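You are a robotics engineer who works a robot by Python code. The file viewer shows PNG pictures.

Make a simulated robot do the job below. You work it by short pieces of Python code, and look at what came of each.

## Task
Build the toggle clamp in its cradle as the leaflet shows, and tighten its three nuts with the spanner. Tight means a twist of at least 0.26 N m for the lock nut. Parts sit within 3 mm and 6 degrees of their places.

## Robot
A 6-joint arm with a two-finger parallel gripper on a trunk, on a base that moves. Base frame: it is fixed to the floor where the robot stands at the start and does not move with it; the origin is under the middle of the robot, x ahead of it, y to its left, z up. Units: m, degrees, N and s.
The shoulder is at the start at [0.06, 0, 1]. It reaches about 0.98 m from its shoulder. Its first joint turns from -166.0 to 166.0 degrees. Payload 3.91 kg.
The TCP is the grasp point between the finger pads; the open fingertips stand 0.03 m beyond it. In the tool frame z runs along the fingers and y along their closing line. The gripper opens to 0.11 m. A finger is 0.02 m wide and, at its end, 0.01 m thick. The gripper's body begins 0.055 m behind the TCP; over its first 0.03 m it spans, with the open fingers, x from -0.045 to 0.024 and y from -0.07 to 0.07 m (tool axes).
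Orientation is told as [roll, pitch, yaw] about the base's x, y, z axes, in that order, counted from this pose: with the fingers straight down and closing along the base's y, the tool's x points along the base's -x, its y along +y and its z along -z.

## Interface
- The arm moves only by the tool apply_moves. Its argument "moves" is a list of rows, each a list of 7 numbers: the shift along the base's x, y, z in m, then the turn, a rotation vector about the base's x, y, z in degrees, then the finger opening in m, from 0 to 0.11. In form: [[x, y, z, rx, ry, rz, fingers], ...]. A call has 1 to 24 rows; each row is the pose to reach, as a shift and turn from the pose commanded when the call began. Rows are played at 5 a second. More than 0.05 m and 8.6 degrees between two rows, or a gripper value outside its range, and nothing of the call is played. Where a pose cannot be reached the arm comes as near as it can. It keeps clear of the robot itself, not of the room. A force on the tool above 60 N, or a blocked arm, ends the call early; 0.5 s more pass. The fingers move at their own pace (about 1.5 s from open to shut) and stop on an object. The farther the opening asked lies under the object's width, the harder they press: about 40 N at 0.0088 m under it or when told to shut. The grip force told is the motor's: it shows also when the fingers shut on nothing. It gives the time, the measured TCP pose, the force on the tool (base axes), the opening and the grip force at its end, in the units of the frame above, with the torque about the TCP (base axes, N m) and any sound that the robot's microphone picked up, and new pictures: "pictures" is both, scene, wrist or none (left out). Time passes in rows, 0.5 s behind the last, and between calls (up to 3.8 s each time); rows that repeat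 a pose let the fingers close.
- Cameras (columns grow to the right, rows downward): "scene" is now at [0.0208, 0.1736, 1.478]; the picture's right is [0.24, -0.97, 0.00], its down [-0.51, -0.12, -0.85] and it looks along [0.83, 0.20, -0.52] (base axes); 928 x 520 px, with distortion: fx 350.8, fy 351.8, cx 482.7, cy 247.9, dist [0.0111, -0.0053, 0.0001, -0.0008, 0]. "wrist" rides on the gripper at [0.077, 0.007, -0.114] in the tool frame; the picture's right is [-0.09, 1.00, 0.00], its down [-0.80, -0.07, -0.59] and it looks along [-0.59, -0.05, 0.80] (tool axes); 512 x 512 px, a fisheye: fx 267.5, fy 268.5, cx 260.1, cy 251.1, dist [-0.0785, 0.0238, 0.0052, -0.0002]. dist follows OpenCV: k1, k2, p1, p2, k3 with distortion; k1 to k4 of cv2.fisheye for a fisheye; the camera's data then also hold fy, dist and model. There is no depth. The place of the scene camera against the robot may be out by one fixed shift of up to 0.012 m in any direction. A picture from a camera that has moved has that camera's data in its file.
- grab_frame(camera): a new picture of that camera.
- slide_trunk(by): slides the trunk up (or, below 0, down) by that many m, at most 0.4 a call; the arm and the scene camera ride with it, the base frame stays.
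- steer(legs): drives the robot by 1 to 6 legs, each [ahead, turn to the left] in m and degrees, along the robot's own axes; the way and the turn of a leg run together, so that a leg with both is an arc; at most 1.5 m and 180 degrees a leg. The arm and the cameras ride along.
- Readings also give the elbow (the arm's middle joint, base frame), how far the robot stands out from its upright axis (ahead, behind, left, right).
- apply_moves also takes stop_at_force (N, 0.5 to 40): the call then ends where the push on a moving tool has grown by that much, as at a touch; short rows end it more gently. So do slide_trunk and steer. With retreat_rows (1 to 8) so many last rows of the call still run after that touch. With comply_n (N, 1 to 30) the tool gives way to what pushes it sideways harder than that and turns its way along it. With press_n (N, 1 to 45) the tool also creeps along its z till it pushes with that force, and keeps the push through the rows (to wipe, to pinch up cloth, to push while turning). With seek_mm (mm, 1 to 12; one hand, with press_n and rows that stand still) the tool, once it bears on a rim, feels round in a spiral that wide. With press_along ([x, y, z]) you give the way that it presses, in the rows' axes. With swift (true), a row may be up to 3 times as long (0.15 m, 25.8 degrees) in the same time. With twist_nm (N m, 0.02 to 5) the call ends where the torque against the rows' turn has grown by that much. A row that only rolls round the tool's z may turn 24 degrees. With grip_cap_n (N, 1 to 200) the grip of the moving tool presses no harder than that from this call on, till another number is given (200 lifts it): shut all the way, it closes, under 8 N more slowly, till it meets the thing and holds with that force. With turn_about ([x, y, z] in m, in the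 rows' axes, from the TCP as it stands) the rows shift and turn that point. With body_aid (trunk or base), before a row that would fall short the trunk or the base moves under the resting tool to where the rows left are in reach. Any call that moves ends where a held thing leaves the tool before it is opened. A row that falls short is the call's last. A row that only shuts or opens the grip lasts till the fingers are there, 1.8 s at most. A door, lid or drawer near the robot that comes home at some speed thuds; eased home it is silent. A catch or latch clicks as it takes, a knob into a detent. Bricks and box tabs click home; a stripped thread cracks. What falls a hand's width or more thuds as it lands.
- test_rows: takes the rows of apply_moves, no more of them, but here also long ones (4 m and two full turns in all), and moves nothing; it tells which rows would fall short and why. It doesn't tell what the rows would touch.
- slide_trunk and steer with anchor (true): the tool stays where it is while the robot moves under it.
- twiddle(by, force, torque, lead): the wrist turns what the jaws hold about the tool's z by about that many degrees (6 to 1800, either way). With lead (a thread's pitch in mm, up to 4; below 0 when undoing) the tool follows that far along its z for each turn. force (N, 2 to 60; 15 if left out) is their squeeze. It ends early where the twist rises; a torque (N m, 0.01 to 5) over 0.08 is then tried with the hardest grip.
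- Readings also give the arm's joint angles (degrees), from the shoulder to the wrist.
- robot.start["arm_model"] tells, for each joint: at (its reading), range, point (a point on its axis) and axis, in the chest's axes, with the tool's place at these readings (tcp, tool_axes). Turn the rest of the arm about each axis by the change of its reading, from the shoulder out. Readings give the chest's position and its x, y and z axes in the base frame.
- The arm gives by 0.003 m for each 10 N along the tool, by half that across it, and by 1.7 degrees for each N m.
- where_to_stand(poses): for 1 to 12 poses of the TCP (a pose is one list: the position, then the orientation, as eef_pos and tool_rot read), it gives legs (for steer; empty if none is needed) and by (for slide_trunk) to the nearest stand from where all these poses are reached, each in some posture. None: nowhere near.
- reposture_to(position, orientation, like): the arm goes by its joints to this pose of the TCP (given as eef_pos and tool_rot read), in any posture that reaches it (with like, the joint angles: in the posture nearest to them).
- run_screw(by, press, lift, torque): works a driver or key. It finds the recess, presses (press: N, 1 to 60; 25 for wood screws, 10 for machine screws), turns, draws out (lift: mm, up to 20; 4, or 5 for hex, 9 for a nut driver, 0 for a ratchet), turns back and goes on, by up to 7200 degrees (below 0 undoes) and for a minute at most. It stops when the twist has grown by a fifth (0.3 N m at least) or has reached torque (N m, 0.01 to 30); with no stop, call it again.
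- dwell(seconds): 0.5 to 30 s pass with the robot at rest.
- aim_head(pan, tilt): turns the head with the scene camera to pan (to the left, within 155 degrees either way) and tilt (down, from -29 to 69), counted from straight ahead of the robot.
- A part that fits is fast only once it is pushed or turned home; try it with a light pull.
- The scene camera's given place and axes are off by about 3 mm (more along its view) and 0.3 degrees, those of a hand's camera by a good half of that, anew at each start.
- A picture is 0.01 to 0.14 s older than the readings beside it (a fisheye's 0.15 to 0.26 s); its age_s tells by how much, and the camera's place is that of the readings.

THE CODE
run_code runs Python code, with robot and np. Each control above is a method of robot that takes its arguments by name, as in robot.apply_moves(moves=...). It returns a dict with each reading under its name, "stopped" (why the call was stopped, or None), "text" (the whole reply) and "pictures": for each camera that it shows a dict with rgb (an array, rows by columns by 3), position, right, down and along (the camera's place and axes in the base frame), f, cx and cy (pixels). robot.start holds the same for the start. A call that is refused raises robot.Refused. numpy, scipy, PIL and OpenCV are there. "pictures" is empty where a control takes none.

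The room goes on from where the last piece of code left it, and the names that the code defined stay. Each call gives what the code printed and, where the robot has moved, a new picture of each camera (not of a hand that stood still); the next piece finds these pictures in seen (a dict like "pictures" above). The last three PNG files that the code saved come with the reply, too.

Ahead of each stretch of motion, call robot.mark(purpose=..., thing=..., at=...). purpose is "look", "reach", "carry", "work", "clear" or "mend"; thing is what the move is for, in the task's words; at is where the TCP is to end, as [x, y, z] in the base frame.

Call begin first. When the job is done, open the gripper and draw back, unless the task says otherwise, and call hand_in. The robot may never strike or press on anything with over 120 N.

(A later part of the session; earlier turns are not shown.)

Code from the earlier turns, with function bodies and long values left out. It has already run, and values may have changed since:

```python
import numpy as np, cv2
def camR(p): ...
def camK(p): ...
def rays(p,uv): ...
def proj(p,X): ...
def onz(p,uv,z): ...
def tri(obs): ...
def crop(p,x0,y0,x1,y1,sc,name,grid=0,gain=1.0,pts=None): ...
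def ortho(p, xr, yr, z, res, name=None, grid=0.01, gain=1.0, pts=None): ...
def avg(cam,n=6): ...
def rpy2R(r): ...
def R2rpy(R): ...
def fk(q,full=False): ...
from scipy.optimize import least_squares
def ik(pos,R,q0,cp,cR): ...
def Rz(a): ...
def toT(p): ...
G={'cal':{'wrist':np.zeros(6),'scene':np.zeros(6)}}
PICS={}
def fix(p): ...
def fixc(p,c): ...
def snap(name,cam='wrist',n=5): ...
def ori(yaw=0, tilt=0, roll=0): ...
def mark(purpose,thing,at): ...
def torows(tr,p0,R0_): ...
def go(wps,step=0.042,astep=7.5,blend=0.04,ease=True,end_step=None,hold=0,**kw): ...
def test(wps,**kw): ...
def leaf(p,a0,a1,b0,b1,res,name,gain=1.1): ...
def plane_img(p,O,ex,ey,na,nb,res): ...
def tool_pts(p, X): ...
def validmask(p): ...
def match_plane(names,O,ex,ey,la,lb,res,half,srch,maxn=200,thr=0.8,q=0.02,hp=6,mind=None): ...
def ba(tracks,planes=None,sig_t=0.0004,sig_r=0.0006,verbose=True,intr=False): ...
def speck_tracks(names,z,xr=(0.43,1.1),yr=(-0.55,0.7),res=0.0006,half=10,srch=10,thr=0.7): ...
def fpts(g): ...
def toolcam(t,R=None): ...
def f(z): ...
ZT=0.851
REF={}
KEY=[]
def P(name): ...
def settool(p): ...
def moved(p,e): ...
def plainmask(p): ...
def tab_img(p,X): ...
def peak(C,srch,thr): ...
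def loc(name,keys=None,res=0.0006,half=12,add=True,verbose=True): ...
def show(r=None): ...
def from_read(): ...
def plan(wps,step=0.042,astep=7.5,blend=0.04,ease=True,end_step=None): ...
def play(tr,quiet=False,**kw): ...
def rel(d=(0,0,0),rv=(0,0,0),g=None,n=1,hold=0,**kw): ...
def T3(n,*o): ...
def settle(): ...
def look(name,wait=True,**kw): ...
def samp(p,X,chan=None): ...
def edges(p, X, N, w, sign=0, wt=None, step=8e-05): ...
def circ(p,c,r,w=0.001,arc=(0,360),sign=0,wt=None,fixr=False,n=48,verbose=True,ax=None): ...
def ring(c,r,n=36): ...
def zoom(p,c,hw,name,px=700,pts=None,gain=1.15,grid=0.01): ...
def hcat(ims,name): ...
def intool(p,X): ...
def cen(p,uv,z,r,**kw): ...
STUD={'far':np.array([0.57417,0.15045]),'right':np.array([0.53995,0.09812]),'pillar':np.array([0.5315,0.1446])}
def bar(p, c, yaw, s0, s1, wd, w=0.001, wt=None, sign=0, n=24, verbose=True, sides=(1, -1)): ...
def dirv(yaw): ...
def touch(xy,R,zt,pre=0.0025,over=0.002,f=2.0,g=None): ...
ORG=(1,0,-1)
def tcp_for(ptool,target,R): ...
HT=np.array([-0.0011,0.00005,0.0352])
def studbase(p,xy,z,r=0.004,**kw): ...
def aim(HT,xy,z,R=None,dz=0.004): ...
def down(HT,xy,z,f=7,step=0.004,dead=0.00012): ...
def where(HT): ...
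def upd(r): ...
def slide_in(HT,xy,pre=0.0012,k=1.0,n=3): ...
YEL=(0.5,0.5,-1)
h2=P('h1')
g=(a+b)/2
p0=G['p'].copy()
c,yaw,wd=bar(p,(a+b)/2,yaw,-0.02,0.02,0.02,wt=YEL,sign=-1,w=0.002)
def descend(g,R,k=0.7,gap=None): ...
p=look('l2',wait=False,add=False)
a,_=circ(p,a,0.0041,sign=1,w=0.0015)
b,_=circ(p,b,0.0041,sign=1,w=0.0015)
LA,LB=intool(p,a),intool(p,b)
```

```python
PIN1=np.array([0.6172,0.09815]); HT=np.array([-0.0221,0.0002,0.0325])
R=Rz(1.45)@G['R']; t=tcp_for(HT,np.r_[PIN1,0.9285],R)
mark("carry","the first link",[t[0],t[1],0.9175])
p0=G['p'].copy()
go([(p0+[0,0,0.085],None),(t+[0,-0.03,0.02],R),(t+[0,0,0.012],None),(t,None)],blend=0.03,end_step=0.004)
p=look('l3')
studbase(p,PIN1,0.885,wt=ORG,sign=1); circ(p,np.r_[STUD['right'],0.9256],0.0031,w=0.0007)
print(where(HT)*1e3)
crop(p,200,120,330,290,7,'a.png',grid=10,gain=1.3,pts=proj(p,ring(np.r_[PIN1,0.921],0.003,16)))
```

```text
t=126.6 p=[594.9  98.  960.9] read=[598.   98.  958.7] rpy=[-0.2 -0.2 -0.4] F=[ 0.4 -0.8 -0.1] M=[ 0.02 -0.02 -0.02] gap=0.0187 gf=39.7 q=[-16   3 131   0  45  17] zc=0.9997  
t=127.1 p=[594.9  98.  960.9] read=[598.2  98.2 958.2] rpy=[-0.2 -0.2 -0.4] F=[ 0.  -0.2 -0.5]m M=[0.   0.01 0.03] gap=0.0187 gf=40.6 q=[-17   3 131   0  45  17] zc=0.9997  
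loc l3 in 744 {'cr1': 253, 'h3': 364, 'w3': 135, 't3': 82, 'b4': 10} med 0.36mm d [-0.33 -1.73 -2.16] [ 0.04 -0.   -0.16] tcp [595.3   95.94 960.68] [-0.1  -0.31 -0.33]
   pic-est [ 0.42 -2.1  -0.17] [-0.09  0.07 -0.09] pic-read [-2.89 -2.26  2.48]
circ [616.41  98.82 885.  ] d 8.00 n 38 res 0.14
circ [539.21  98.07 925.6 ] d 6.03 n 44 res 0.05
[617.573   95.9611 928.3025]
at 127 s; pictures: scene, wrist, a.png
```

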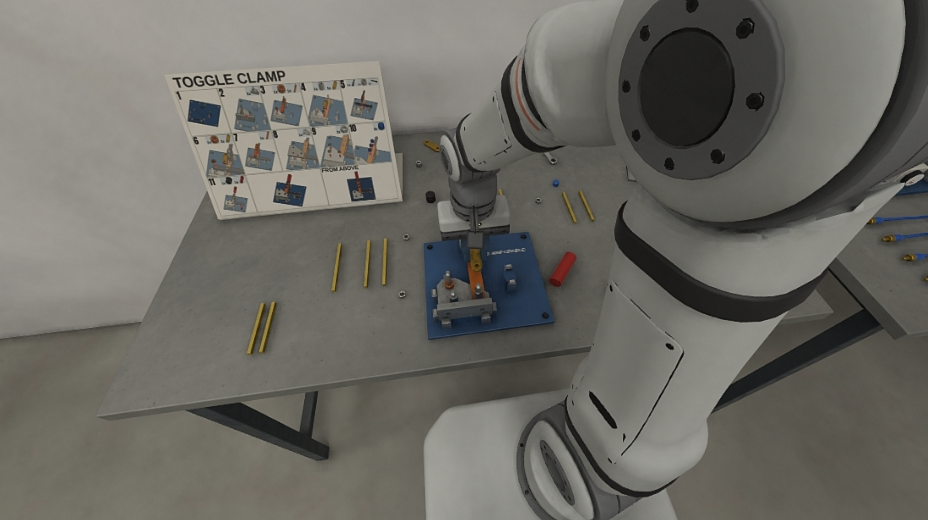

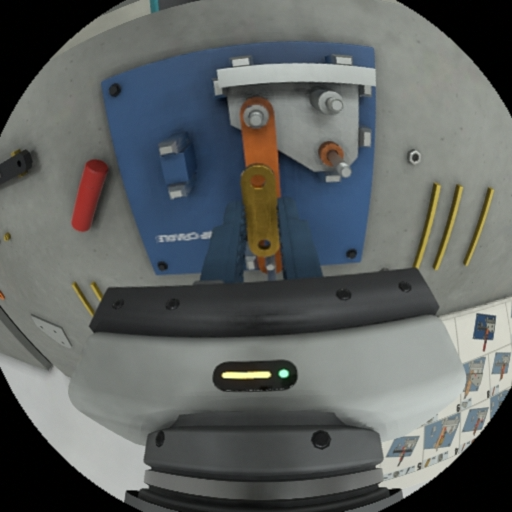

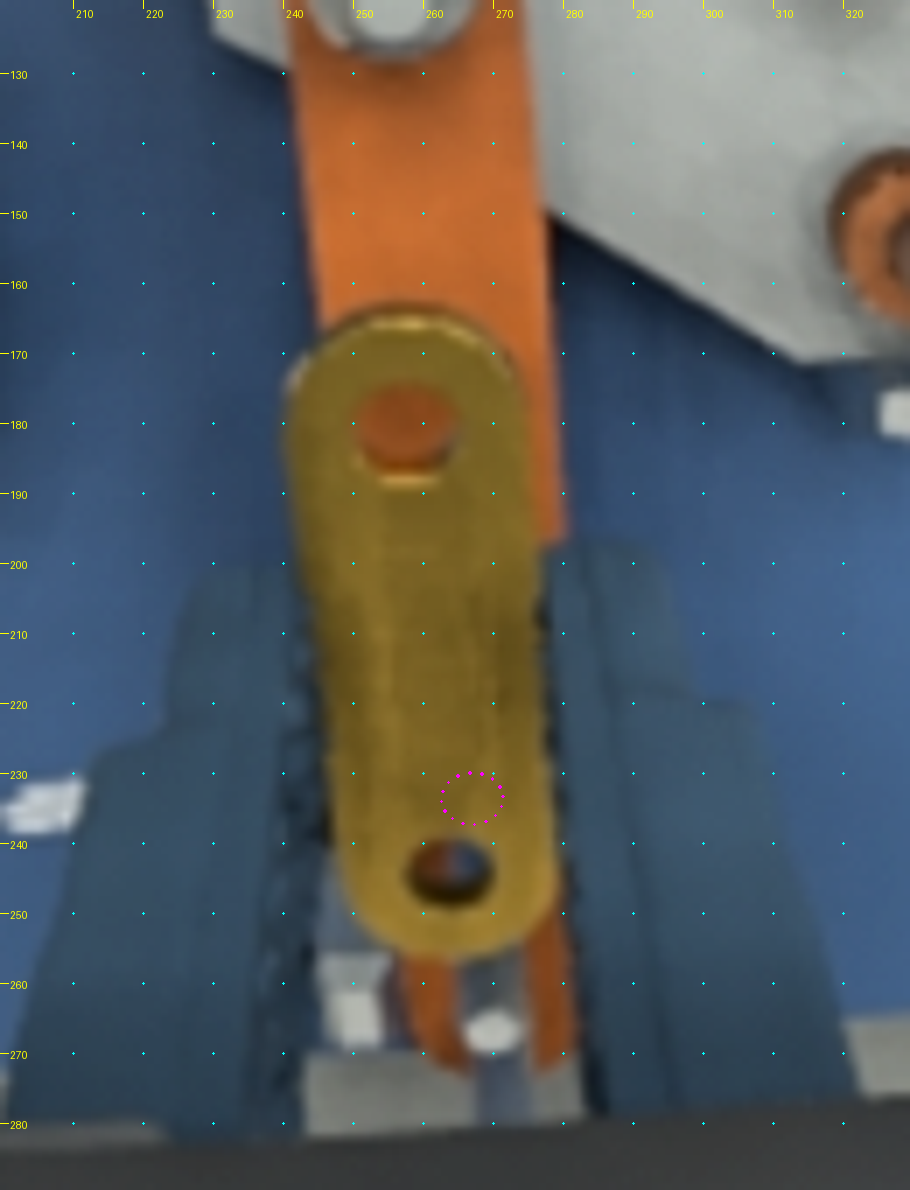

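```python
print(onz(p,(270,267),0.921)*1e3)
def insert(HT,xy,ztop,zseat,k=0.72,f=6,seek=1.5,press=6,name='ins',R=None,step=0.004):
    # HT: lower hole centre in the tool; ztop: top of the pin; zseat: where HT should end
    R=G['R'] if R is None else R
    e=(np.array(xy[:2])-tool_pts({'tR':R,'tp':G['p']},HT)[:2]); e=e*(k if np.linalg.norm(e)>0.001 else 1); print('corr',np.round(e*1e3,2))
    oz=(R@HT)[2]; t=G['p']+np.r_[e,0]; z1=min(G['p'][2]-0.0005,max(ztop+0.003-oz,G['p'][2]-0.004))
    r=go([([t[0],t[1],z1],R),([t[0],t[1],zseat-0.0025-oz],None)],step=step,blend=0.0005,ease=False,stop_at_force=f)
    look(name,add=False); print('at',np.round(where(HT)*1e3,2)); return where(HT)[2]-zseat
def seek(HT,mm=1.5,press=6,name='sk',**kw):
    rel(hold=2,press_n=press,seek_mm=mm,**kw); look(name,add=False); print('at',np.round(where(HT)*1e3,2))
print(insert(HT,PIN1,0.921,0.885,name='l4'))
```

```text
[646.9382  98.1263 921.    ]
corr [-0.27  1.58]
t=130.3 p=[594.2  97.9 916.8] read=[597.1 100.1 914.3] rpy=[-0.2 -0.3 -0.4] F=[ 0.6 -0.1  0.1] M=[0.02 0.   0.01] gap=0.0187 gf=40.4 q=[-17   8 134   0  37  17] zc=0.9997 STOP:stopped in row 12: the force on the tool changed by as much as was asked; the commanded pose now lies on the row's line, as far along as the tool got ["stopped in row 12: the force on the tool changed by as much as was asked; the commanded pose now lies on the row's line, as far along as the tool got"]
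t=130.8 p=[594.2  97.9 916.8] read=[597.1 100.1 914.3] rpy=[-0.2 -0.3 -0.4] F=[ 0.2 -0.3  1.2]m M=[ 0.01 -0.   -0.01] gap=0.0187 gf=39.8 q=[-17   8 134   0  37  17] zc=0.9997  
loc l4 in 614 {'cr1': 228, 'h3': 315, 'l3': 120, 'w3': 26, 't3': 9} med 0.39mm d [-0.69 -0.59 -0.63] [ 0.07 -0.04 -0.14] tcp [594.98  97.46 917.23] [-0.11 -0.32 -0.34]
   pic-est [ 0.77 -0.39  0.44] [-0.01  0.09 -0.01] pic-read [-2.13 -2.65  2.93]
at [617.26  97.46 884.85]
-0.00015054186237029032
at 131 s; pictures: scene, wrist
```

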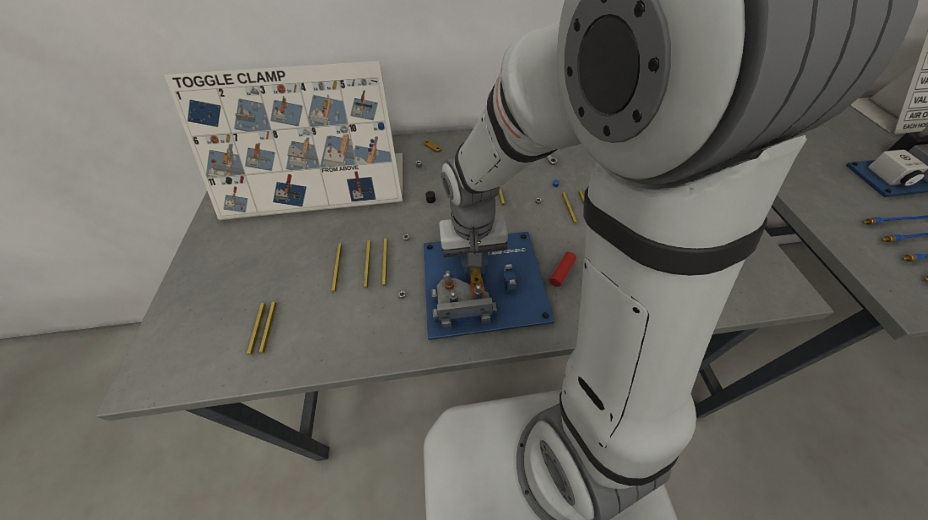

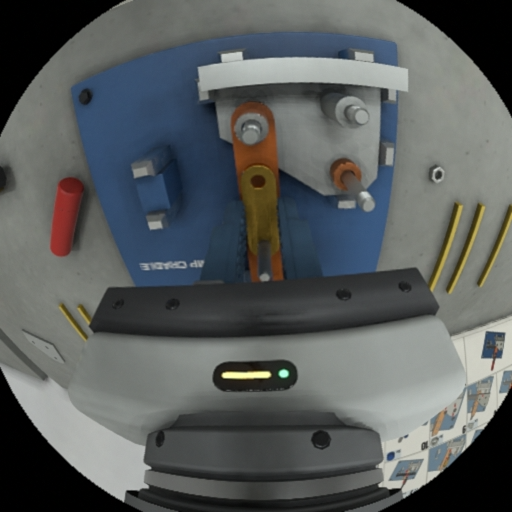

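```python
p=P('l4')
nh,_=circ(p,tool_pts(p,[0.0219,0.0001,0.0272]),0.0041,wt=(1,-1.2,0),sign=-1)
cf,_=circ(p,np.r_[STUD['far'],0.9256],0.0031,w=0.0008,arc=(-30,130),fixr=True)
circ(p,np.r_[STUD['right'],0.9256],0.0031,w=0.0007); circ(p,np.r_[STUD['pillar'],0.9256],0.0031,w=0.0007)
t1,w1,w2=P('t1'),P('w1'),P('w2')
u1=cen(t1,(498.5,185),0.873,0.004,sign=1,w=0.002); u2=cen(P('W2'),(283,99),0.873,0.004,sign=1,w=0.002)
T3('arm hole',(t1,u1),(P('W2'),u2))
T3('arm pin top',(t1,(467.3,183)),(w1,(108.3,74.8)),(w2,(77,70.5)))
hcat([crop(t1,440,150,512,215,8,None,grid=10,gain=1.5),crop(w2,50,40,110,100,8,None,grid=10,gain=1.5)],'a.png')
ortho(w2,(0.47,0.56),(-0.35,-0.19),0.872,0.00013,'b.png',gain=1.5)
```

```text
circ [573.2   97.62 889.9 ] d 8.17 n 48 res 0.08
circ [573.49 149.7  925.6 ] d 6.20 n 48 res 0.03
circ [539.28  98.1  925.6 ] d 6.00 n 45 res 0.04
circ [531.62 143.96 925.6 ] d 5.85 n 48 res 0.05
circ [ 523.13 -161.6   873.  ] d 7.51 n 48 res 0.03
circ [ 524.66 -161.57  873.  ] d 4.09 n 32 res 0.04
arm hole [ 524.  -161.4  872.7] [[-0.3, 0.7], [0.1, -0.5]]
arm pin top [ 522.6 -216.3  878.8] [[-0.4, 0.1], [0.3, -0.5], [-0.9, 0.3]]
at 131 s; pictures: a.png, b.png
```

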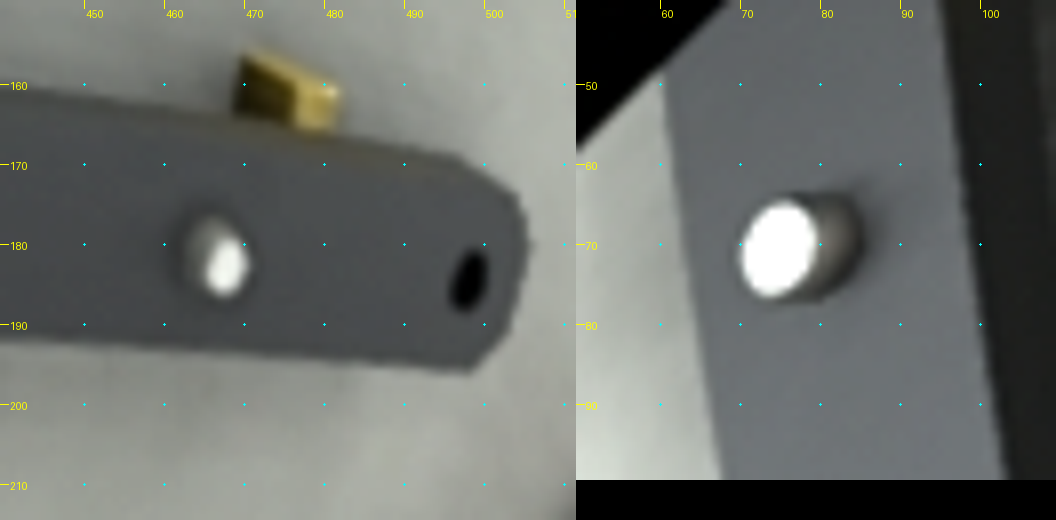

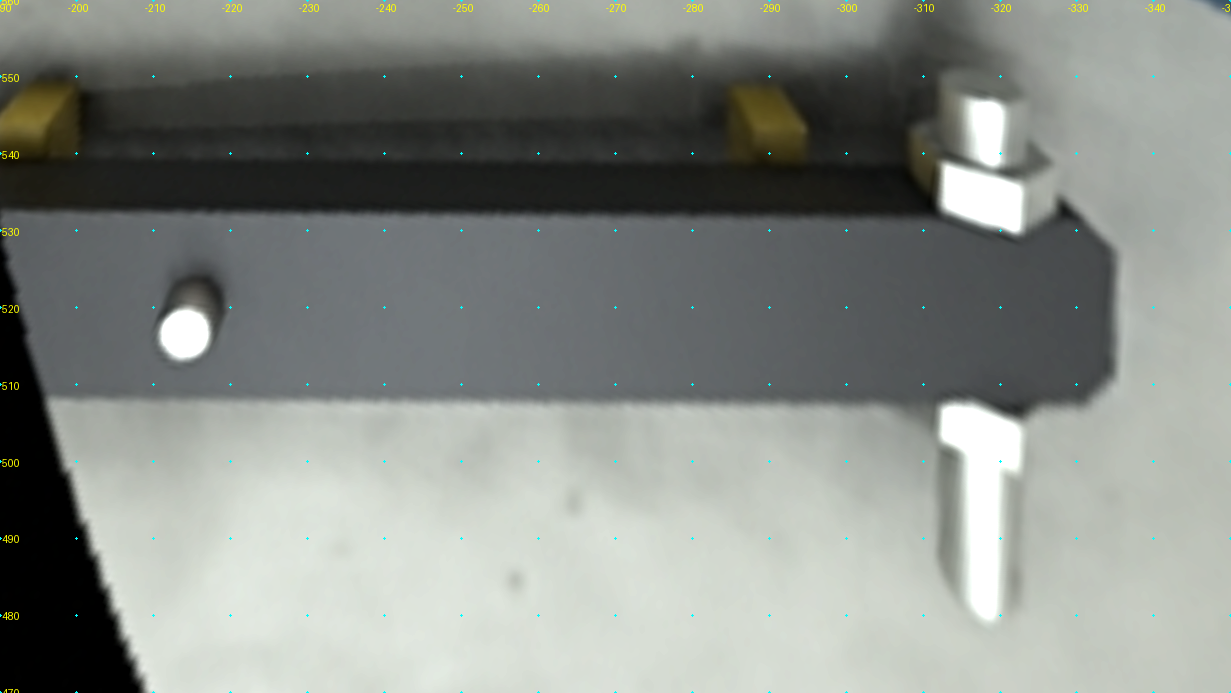

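```python
STUD['far']=np.array([0.5735,0.1497]); STUD['pillar']=np.array([0.5316,0.14395]); STUD['right']=np.array([0.5392,0.0981])
REF['s5']=moved(fix(PICS['s5']),np.zeros(6))
s5=P('s5'); s0=P('S0'); s4=P('s4')
# check the head camera against parts measured by the wrist camera
for n,uv,z,true in [('linkB',(648.2,200),0.856,(756.4,-345.2)),('linkA',(656.2,213.2),0.856,(712.6,-344.1)),('strap hole',(611.6,233),0.856,(670.6,-219.9)),('screw',(545,315),0.8593,(493.8,-20.5)),('nut',(402.2,294.3),0.857,(581,243))]:
    print(n,onz(s4,uv,z)*1e3,true)
crop(s4,405,120,605,215,7,'a.png',grid=10,gain=1.7)
ortho(s4,(0.9,1.12),(-0.2,0.23),0.862,0.0003,'b.png',gain=1.7,grid=0.02)
```

```text
linkB [ 755.9067 -343.5183  856.    ] (756.4, -345.2)
linkA [ 712.0601 -343.2263  856.    ] (712.6, -344.1)
strap hole [ 668.7218 -218.4218  856.    ] (670.6, -219.9)
screw [492.5489 -20.8327 859.3   ] (493.8, -20.5)
nut [575.4637 241.1361 857.    ] (581, 243)
at 131 s; pictures: a.png, b.png
```

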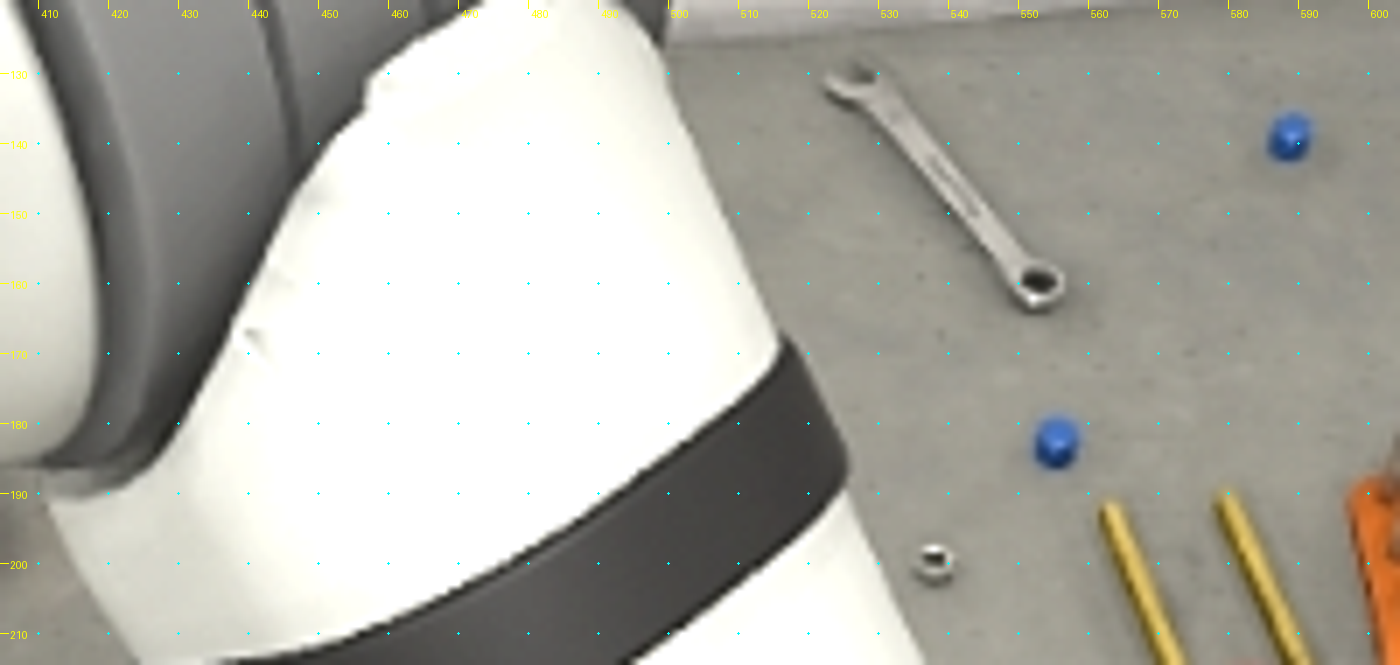

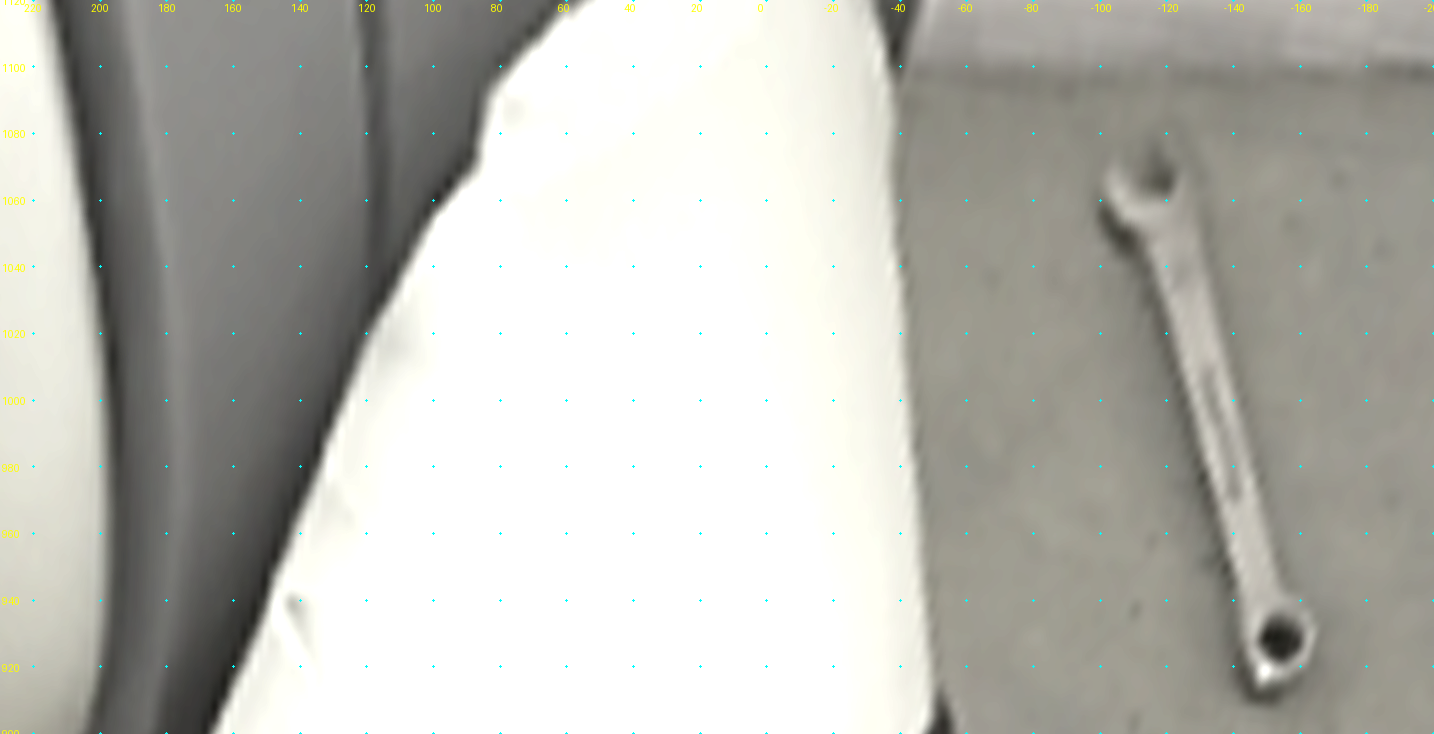

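```python
def loc_scene(name,e0=None):
    p0=fix(PICS[name]); e=np.zeros(6) if e0 is None else e0; res=0.001; half=16
    A,B=np.meshgrid(np.arange(0.43,1.11,res),np.arange(-0.56,0.7,res)); X=np.stack([A,B,np.full_like(A,ZT)],-1); ker=np.ones((2*half+3,)*2,np.uint8)
    Ks=[]
    for k in KEY:
        if P(k)['model']=='fisheye':
            im,m=tab_img(P(k),X); Ks.append((k,cv2.GaussianBlur(im,(0,0),1.2),cv2.erode(m,ker)))
    for srch in (8,4,3):
        p=moved(p0,e); im2,m2=tab_img(p,X); m2=cv2.erode(m2,ker); UV=[];XX=[]; used=np.zeros_like(m2)
        for k,im,m in Ks:
            mm=m*m2*(1-used); b=half+srch+1; mm[:b]=0; mm[-b:]=0; mm[:,:b]=0; mm[:,-b:]=0
            cs=cv2.goodFeaturesToTrack(im,200,0.003,12,mask=mm,blockSize=9)
            for x,y in ([] if cs is None else cs.reshape(-1,2).astype(int)):
                d=peak(cv2.matchTemplate(im2[y-half-srch:y+half+srch+1,x-half-srch:x+half+srch+1],im[y-half:y+half+1,x-half:x+half+1],cv2.TM_CCOEFF_NORMED),srch,0.7)
                if d is None: continue
                UV.append(proj(p,X[y,x]+np.r_[d*res,0])); XX.append(X[y,x]); cv2.circle(used,(int(x),int(y)),12,1,-1)
        UV=np.array(UV);XX=np.array(XX)
        s=least_squares(lambda e:np.r_[(proj(moved(p0,e),XX)-UV).ravel()/0.4,e[:3]/0.008,e[3:]/0.008],e,loss='soft_l1',x_scale=1e-3); e=s.x
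        er=np.linalg.norm(proj(moved(p0,e),XX)-UV,axis=1); print(len(UV),np.median(er),np.percentile(er,90),e[:3]*1e3,np.degrees(e[3:]))
    REF[name]=moved(p0,e); return e
ES=loc_scene('s5')
s5=P('s5')
for n,uv,z,true in [('linkB',(648.2,200),0.856,(756.4,-345.2)),('linkA',(656.2,213.2),0.856,(712.6,-344.1)),('strap hole',(611.6,233),0.856,(670.6,-219.9)),('screw',(545,315),0.8593,(493.8,-20.5)),('nut',(402.2,294.3),0.857,(581,243))]:
    print(n,onz(s5,uv,z)*1e3,true)
crop(s5,405,120,605,215,7,'a.png',grid=10,gain=1.7)
ortho(s5,(0.9,1.12),(-0.2,0.23),0.871,0.0003,'b.png',gain=1.9,grid=0.02)
```

```text
301 0.2808166123888785 0.5418818312319674 [ 2.8117 -1.5957  5.3672] [ 0.3629  0.1204 -0.3061]
440 0.2324740968971983 0.5962304039650055 [ 1.9483 -5.0844  6.2773] [ 0.5979  0.0931 -0.1967]
437 0.22910113717088368 0.5807899354398558 [ 1.9433 -5.1535  6.2661] [ 0.6018  0.0926 -0.1934]
linkB [ 755.7148 -344.0452  856.    ] (756.4, -345.2)
linkA [ 711.9056 -343.6844  856.    ] (712.6, -344.1)
strap hole [ 669.9755 -219.5071  856.    ] (670.6, -219.9)
screw [494.9976 -21.4879 859.3   ] (493.8, -20.5)
nut [580.9144 242.5914 857.    ] (581, 243)
at 131 s; pictures: a.png, b.png
```

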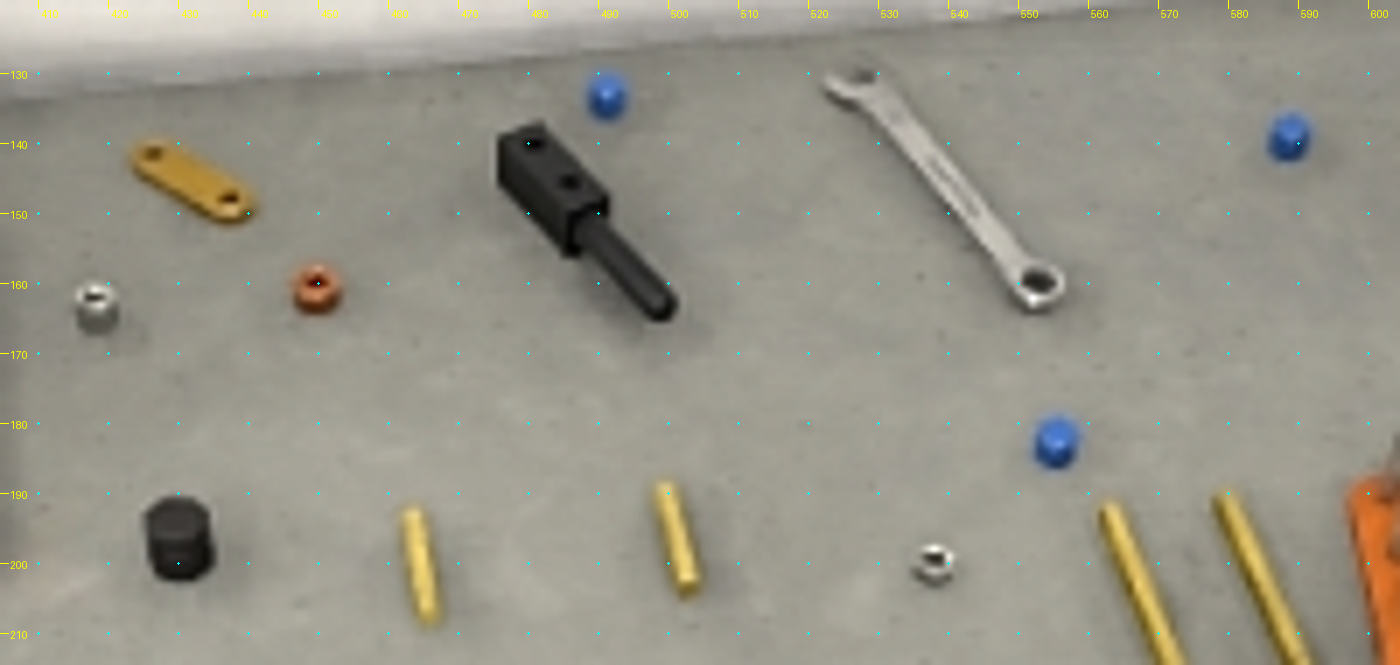

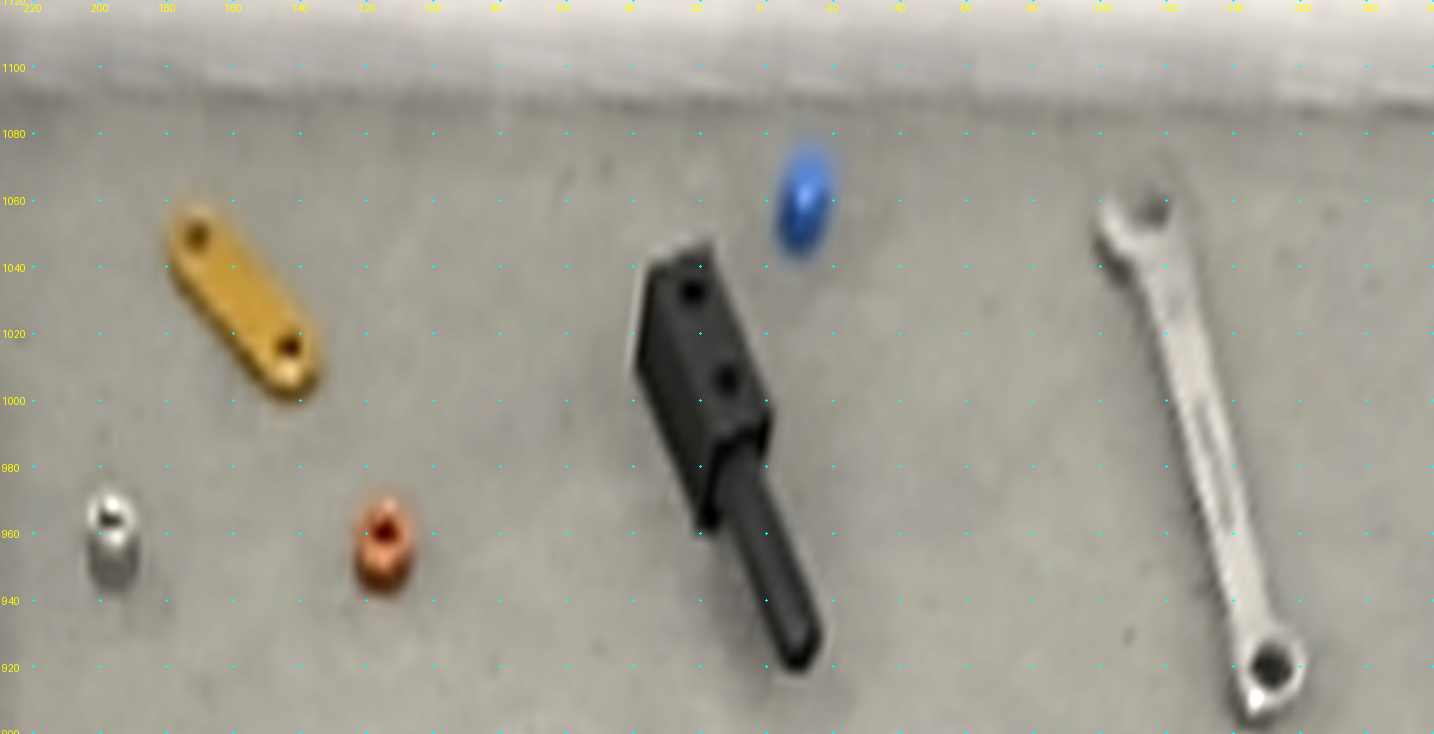

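```python
KEY.append('s5')
mark("clear","the first link",G['p']+[0,0,0.06])
rel(g=0.027)
p0=G['p'].copy()
mark("reach","the handle core",[1.003,0.0115,0.888])
go([(p0+[0,0,0.052],None),((0.725,0.088,0.968),ori(0),0.036)],blend=0.02)
p=look('c0')
ortho(p,(0.55,0.70),(0.06,0.14),0.921,0.00014,'a.png')
test([((1.003,0.0115,0.96),ori(21.5)),((1.003,0.0115,0.92),None)])
```

```text
t=131.3 p=[595.   97.5 917.2] read=[597.1 100.1 914. ] rpy=[-0.2 -0.2 -0.4] F=[-0.1 -0.   0.5]m M=[-0.03 -0.02  0.01] gap=0.0264 gf=0.1 q=[-17   8 134   0  37  17] zc=0.9997  
t=133.2 p=[725.  88. 968.] read=[727.9  91.2 968.2] rpy=[-0.   0.2  0.2] F=[ 0.2  0.  -0.7] M=[ 0.05 -0.01 -0.01] gap=0.0355 gf=0.1 q=[-11  18 109   0  53  11] zc=0.9997  
t=133.7 p=[725.  88. 968.] read=[728.2  91.3 968. ] rpy=[-0.   0.2  0.2] F=[-0.   0.4  0. ]m M=[0.02 0.04 0.02] gap=0.0355 gf=0.1 q=[-11  18 109   0  53  11] zc=0.9997  
loc c0 in 422 {'h3': 140, 'l3': 75, 's5': 149, 'b4': 71, 'cr1': 35, 'w3': 4} med 0.54mm d [-1.68 -0.32 -1.39] [-0.1  -0.01 -0.28] tcp [725.09  88.5  969.86] [0.01 0.04 0.07]
   pic-est [0.09 0.5  1.86] [0.01 0.04 0.07] pic-read [-3.07 -2.76  1.86]
rows 10 ik err 0.0000 end [ -1.  63.  37.   0.  80. -21.] min [-10.  19.  35.   0.  53. -21.] max [ -1.  63. 107.   0.  84.   9.]
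every row is in reach
at 134 s; pictures: scene, wrist, a.png
```

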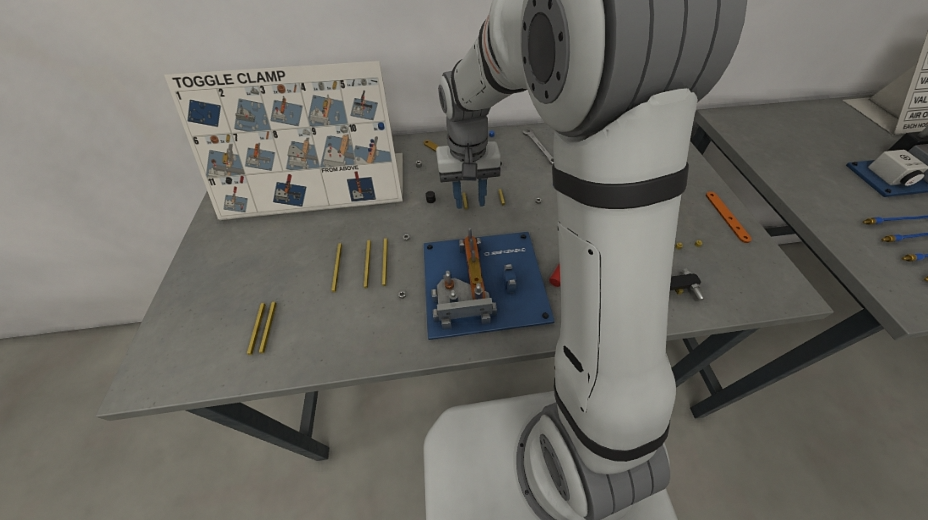

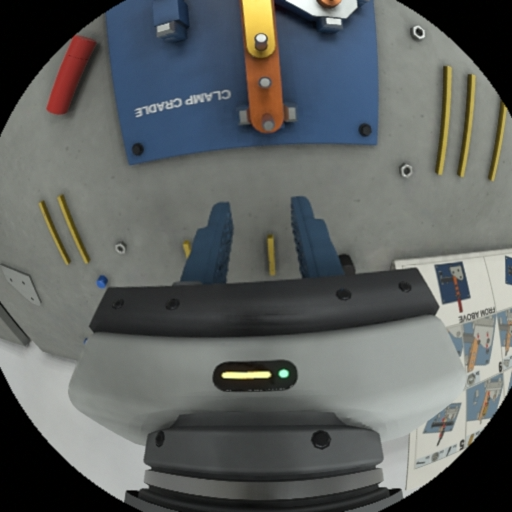

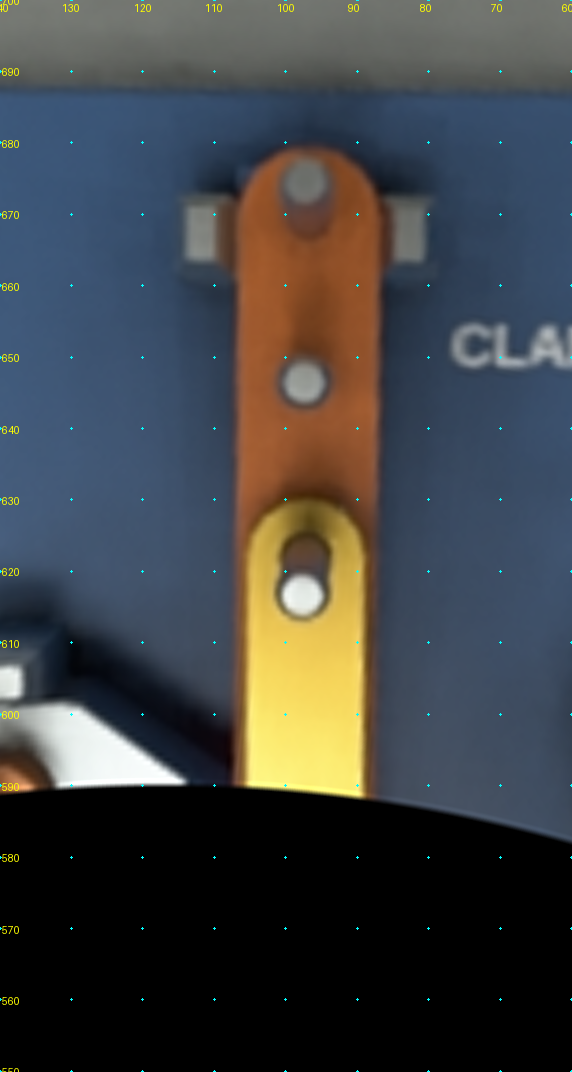

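```python
PINS=[circ(p,(u,0.0973,0.921),0.003,w=0.0008)[0] for u in (0.6167,0.6464,0.6744)]
circ(p,onz(p,(366,130),0.8593),0.005,sign=1,w=0.0015); circ(P('h3'),onz(P('h3'),(351.7,239.5),0.8593),0.005,sign=1,w=0.0015)
go([((1.003,0.0115,0.955),ori(21.5)),((1.003,0.0115,0.92),None)],blend=0.03,end_step=0.006)
p=look('c1')
ortho(p,(0.91,1.09),(-0.04,0.06),0.873,0.00017,'a.png',gain=1.8)
```

```text
circ [616.73  97.75 921.  ] d 5.51 n 48 res 0.02
circ [646.49  97.43 921.  ] d 5.46 n 48 res 0.03
circ [674.82  97.34 921.  ] d 6.10 n 44 res 0.12
circ [689.01 183.43 859.3 ] d 12.72 n 48 res 0.08
circ [689.38 183.28 859.3 ] d 12.41 n 40 res 0.05
t=136.4 p=[1003.    11.5  920. ] read=[1004.4   13.1  914.1] rpy=[ 0.   0.2 21.6] F=[-0.1 -1.1  0.4] M=[ 0.   -0.02 -0.01] gap=0.0355 gf=0.0 q=[ -1  64  36   0  81 -20] zc=0.9997  
t=136.9 p=[1003.    11.5  920. ] read=[1004.3   13.   914.1] rpy=[ 0.   0.3 21.6] F=[0.  0.4 0.4]m M=[-0.03 -0.01 -0.03] gap=0.0355 gf=0.0 q=[ -1  64  36   0  81 -20] zc=0.9997  
loc c1 in 193 {'s5': 191, 'h1': 5} med 0.83mm d [-3.34 -1.87 -1.13] [ 0.02  0.06 -0.12] tcp [1000.54   11.89  917.55] [ 0.19  0.16 21.58]
   pic-est [-2.46  0.39 -2.45] [0.12 0.21 0.08] pic-read [-3.72 -1.12  3.45]
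at 137 s; pictures: scene, wrist, a.png
```

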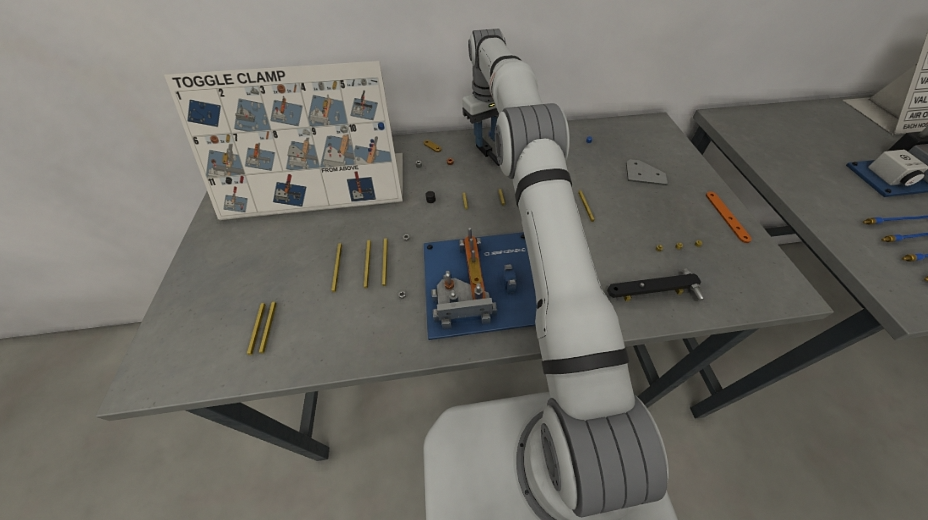

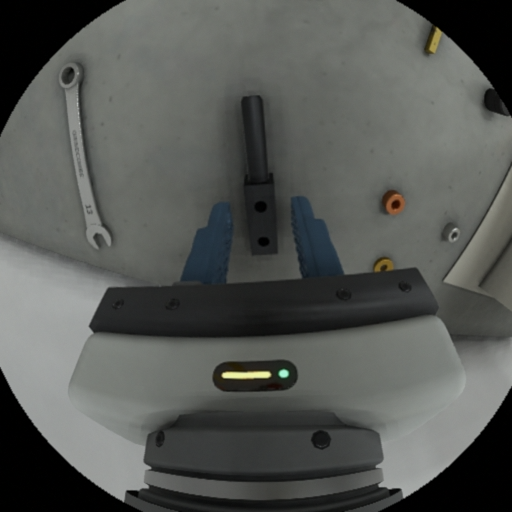

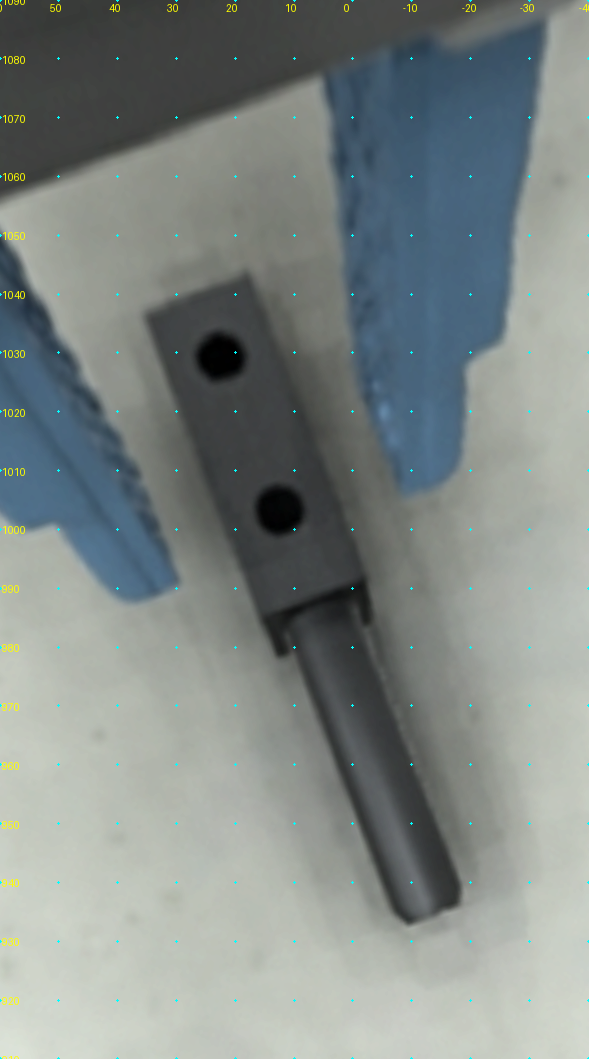

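```python
a,_=circ(p,(1.0032,0.0123,0.873),0.0041,sign=1); b,_=circ(p,(1.0293,0.0223,0.873),0.0041,sign=1)
yaw=np.degrees(np.arctan2(*(b-a)[1::-1])); print(np.linalg.norm(a-b),yaw)
c,yaw,wd=bar(p,a,yaw,-0.012,0.036,0.018,sign=1)
descend([c[0],c[1],0.8896],ori(yaw),k=0.85)
rel(g=0.0,hold=2)
p=look('c2',wait=False)
for z in (0.872,0.873):
  a,_=circ(p,np.r_[a[:2],z],0.0041,sign=1,w=0.002); b,_=circ(p,np.r_[b[:2],z],0.0041,sign=1,w=0.002); print(np.linalg.norm(a-b),intool(p,a)*1e3,intool(p,b)*1e3)
crop(p,220,90,310,290,6,'a.png',grid=10,gain=2)
```

```text
circ [1003.32   12.56  873.  ] d 8.17 n 48 res 0.06
circ [1029.37   22.55  873.  ] d 7.94 n 48 res 0.07
0.027901280931165614 20.989344562680436
bar [1003.36   12.46  873.  ] yaw 21.09 w 19.88 n 48 res 0.09
t=138.3 p=[1002.9   12.4  889.6] read=[1007.3   13.4  887.5] rpy=[ 0.   0.2 21. ] F=[-0.4 -0.6 -0.8] M=[ 0.    0.   -0.01] gap=0.0355 gf=0.1 q=[ -1  65  37   0  78 -20] zc=0.9997  
t=139.4 p=[1002.9   12.4  889.6] read=[1007.3   13.4  887.4] rpy=[-0.3 -0.3 21. ] F=[-0.1 -0.2  0.2]m M=[ 0.01 -0.04  0.  ] gap=0.0193 gf=40.0 q=[ -1  65  38   0  77 -20] zc=0.9998  
loc c2 in 385 {'c1': 440, 's5': 10, 'h1': 2} med 0.28mm d [-3.78 -1.35 -1.06] [ 0.13  0.03 -0.02] tcp [1002.75   12.63  890.15] [-0.08 -0.22 21.08]
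   pic-est [-0.19  0.25  0.55] [ 0.   -0.23 -0.01] pic-read [-4.57 -0.8   2.75]
circ [1003.83   13.05  872.  ] d 8.41 n 48 res 0.07
circ [1029.95   23.13  872.  ] d 8.13 n 47 res 0.06
0.02799723432317834 [-1.0937  0.0248 18.1587] [-29.0907   0.0388  18.2659]
circ [1003.25   12.88  873.  ] d 8.35 n 48 res 0.06
circ [1029.17   22.88  873.  ] d 8.06 n 47 res 0.05
0.027783470854946885 [-0.4968  0.0727 17.1563] [-28.2801   0.0865  17.2627]
at 139 s; pictures: scene, wrist, a.png
```

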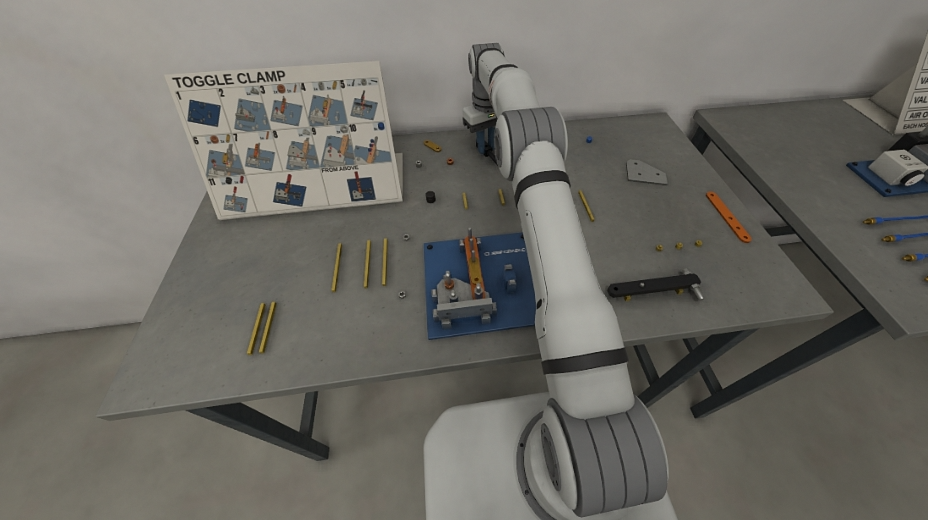

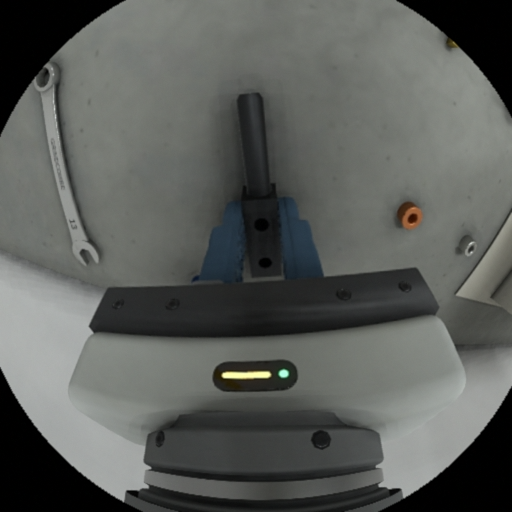

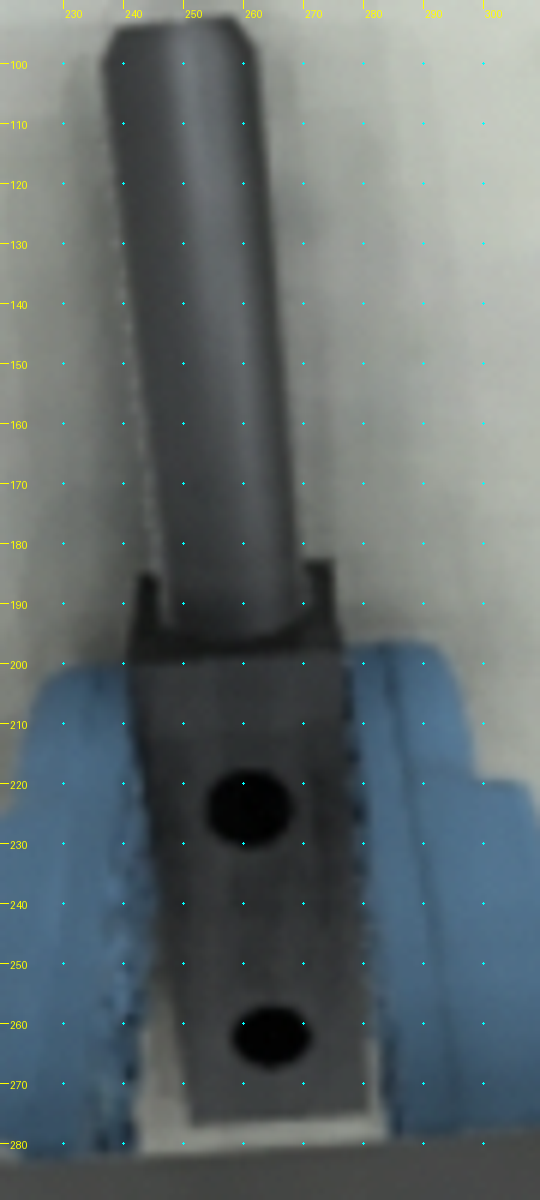

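```python
a,_=circ(p,np.r_[a[:2],0.8727],0.0041,sign=1); b,_=circ(p,np.r_[b[:2],0.8727],0.0041,sign=1)
HT=intool(p,np.r_[a[:2],ZT]); HT2=intool(p,np.r_[b[:2],ZT]); print(HT*1e3,HT2*1e3)
cy=np.degrees(np.arctan2(*(b-a)[1::-1]))
PIN3=np.array([0.6751,0.0973]); PIN2=np.array([0.6470,0.09742])
Rg=G['R'].copy(); R=Rz(179.7-cy)@Rg; t=tcp_for(HT,np.r_[PIN3,0.928],R); print(cy,t)
mark("carry","the handle core",[t[0],t[1],0.924])
p0=G['p'].copy()
wps=[(p0+[-0.003,0,0.05],None),((0.86,0.05,0.98),Rz(80)@Rg),(t+[0,0,0.018],R),(t,None)]
test(wps)
go(wps,blend=0.03,end_step=0.004,astep=8.3)
p=look('c3')
print(where(HT)*1e3,where(HT2)*1e3)
crop(p,200,80,330,290,6,'a.png',grid=10,gain=1.6,pts=proj(p,np.r_[ring(np.r_[PIN3,0.885],0.004,16),ring(np.r_[0.6172,0.0977,0.921],0.003,16)]))
```

```text
circ [1003.43   12.93  872.7 ] d 8.37 n 48 res 0.07
circ [1029.41   22.95  872.7 ] d 8.08 n 47 res 0.06
[-0.5928  0.0895 39.1569] [-28.4402   0.1033  39.2635]
21.104181930832077 [0.6758 0.0973 0.9672]
rows 25 ik err 0.0000 end [ -13.   12.  118.    0.   50. -167.] min [ -13.   11.   39.    0.   50. -167.] max [ -1.  62. 118.   0.  80. -20.]
every row is in reach
t=146.3 p=[675.8  97.3 967.2] read=[680.9  97.3 964.7] rpy=[  0.   -0.4 179.8] F=[ 0.2  0.3 -2. ] M=[-0.01 -0.02 -0.01] gap=0.0193 gf=40.5 q=[ -13   13  117    0   50 -167] zc=0.9997  
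t=146.8 p=[675.8  97.3 967.2] read=[680.7  97.2 965.1] rpy=[  0.   -0.4 179.7] F=[ 0.1 -0.1 -2.2]m M=[-0.    0.03  0.  ] gap=0.0193 gf=40.1 q=[ -13   13  117    0   50 -167] zc=0.9997  
loc c3 in 343 {'c0': 218, 'h3': 78, 's5': 58, 'cr1': 36} med 0.51mm d [-2.97 -3.31 -0.98] [ 0.12 -0.23 -0.37] tcp [679.35  96.16 967.91] [ -0.05  -0.21 179.64]
   pic-est [ 3.51 -1.17  0.75] [-0.03 -0.01 -0.03] pic-read [-1.32 -1.01  2.81]
[678.6155  96.1063 928.754 ] [650.7683  96.2664 928.749 ]
at 147 s; pictures: scene, wrist, a.png
```

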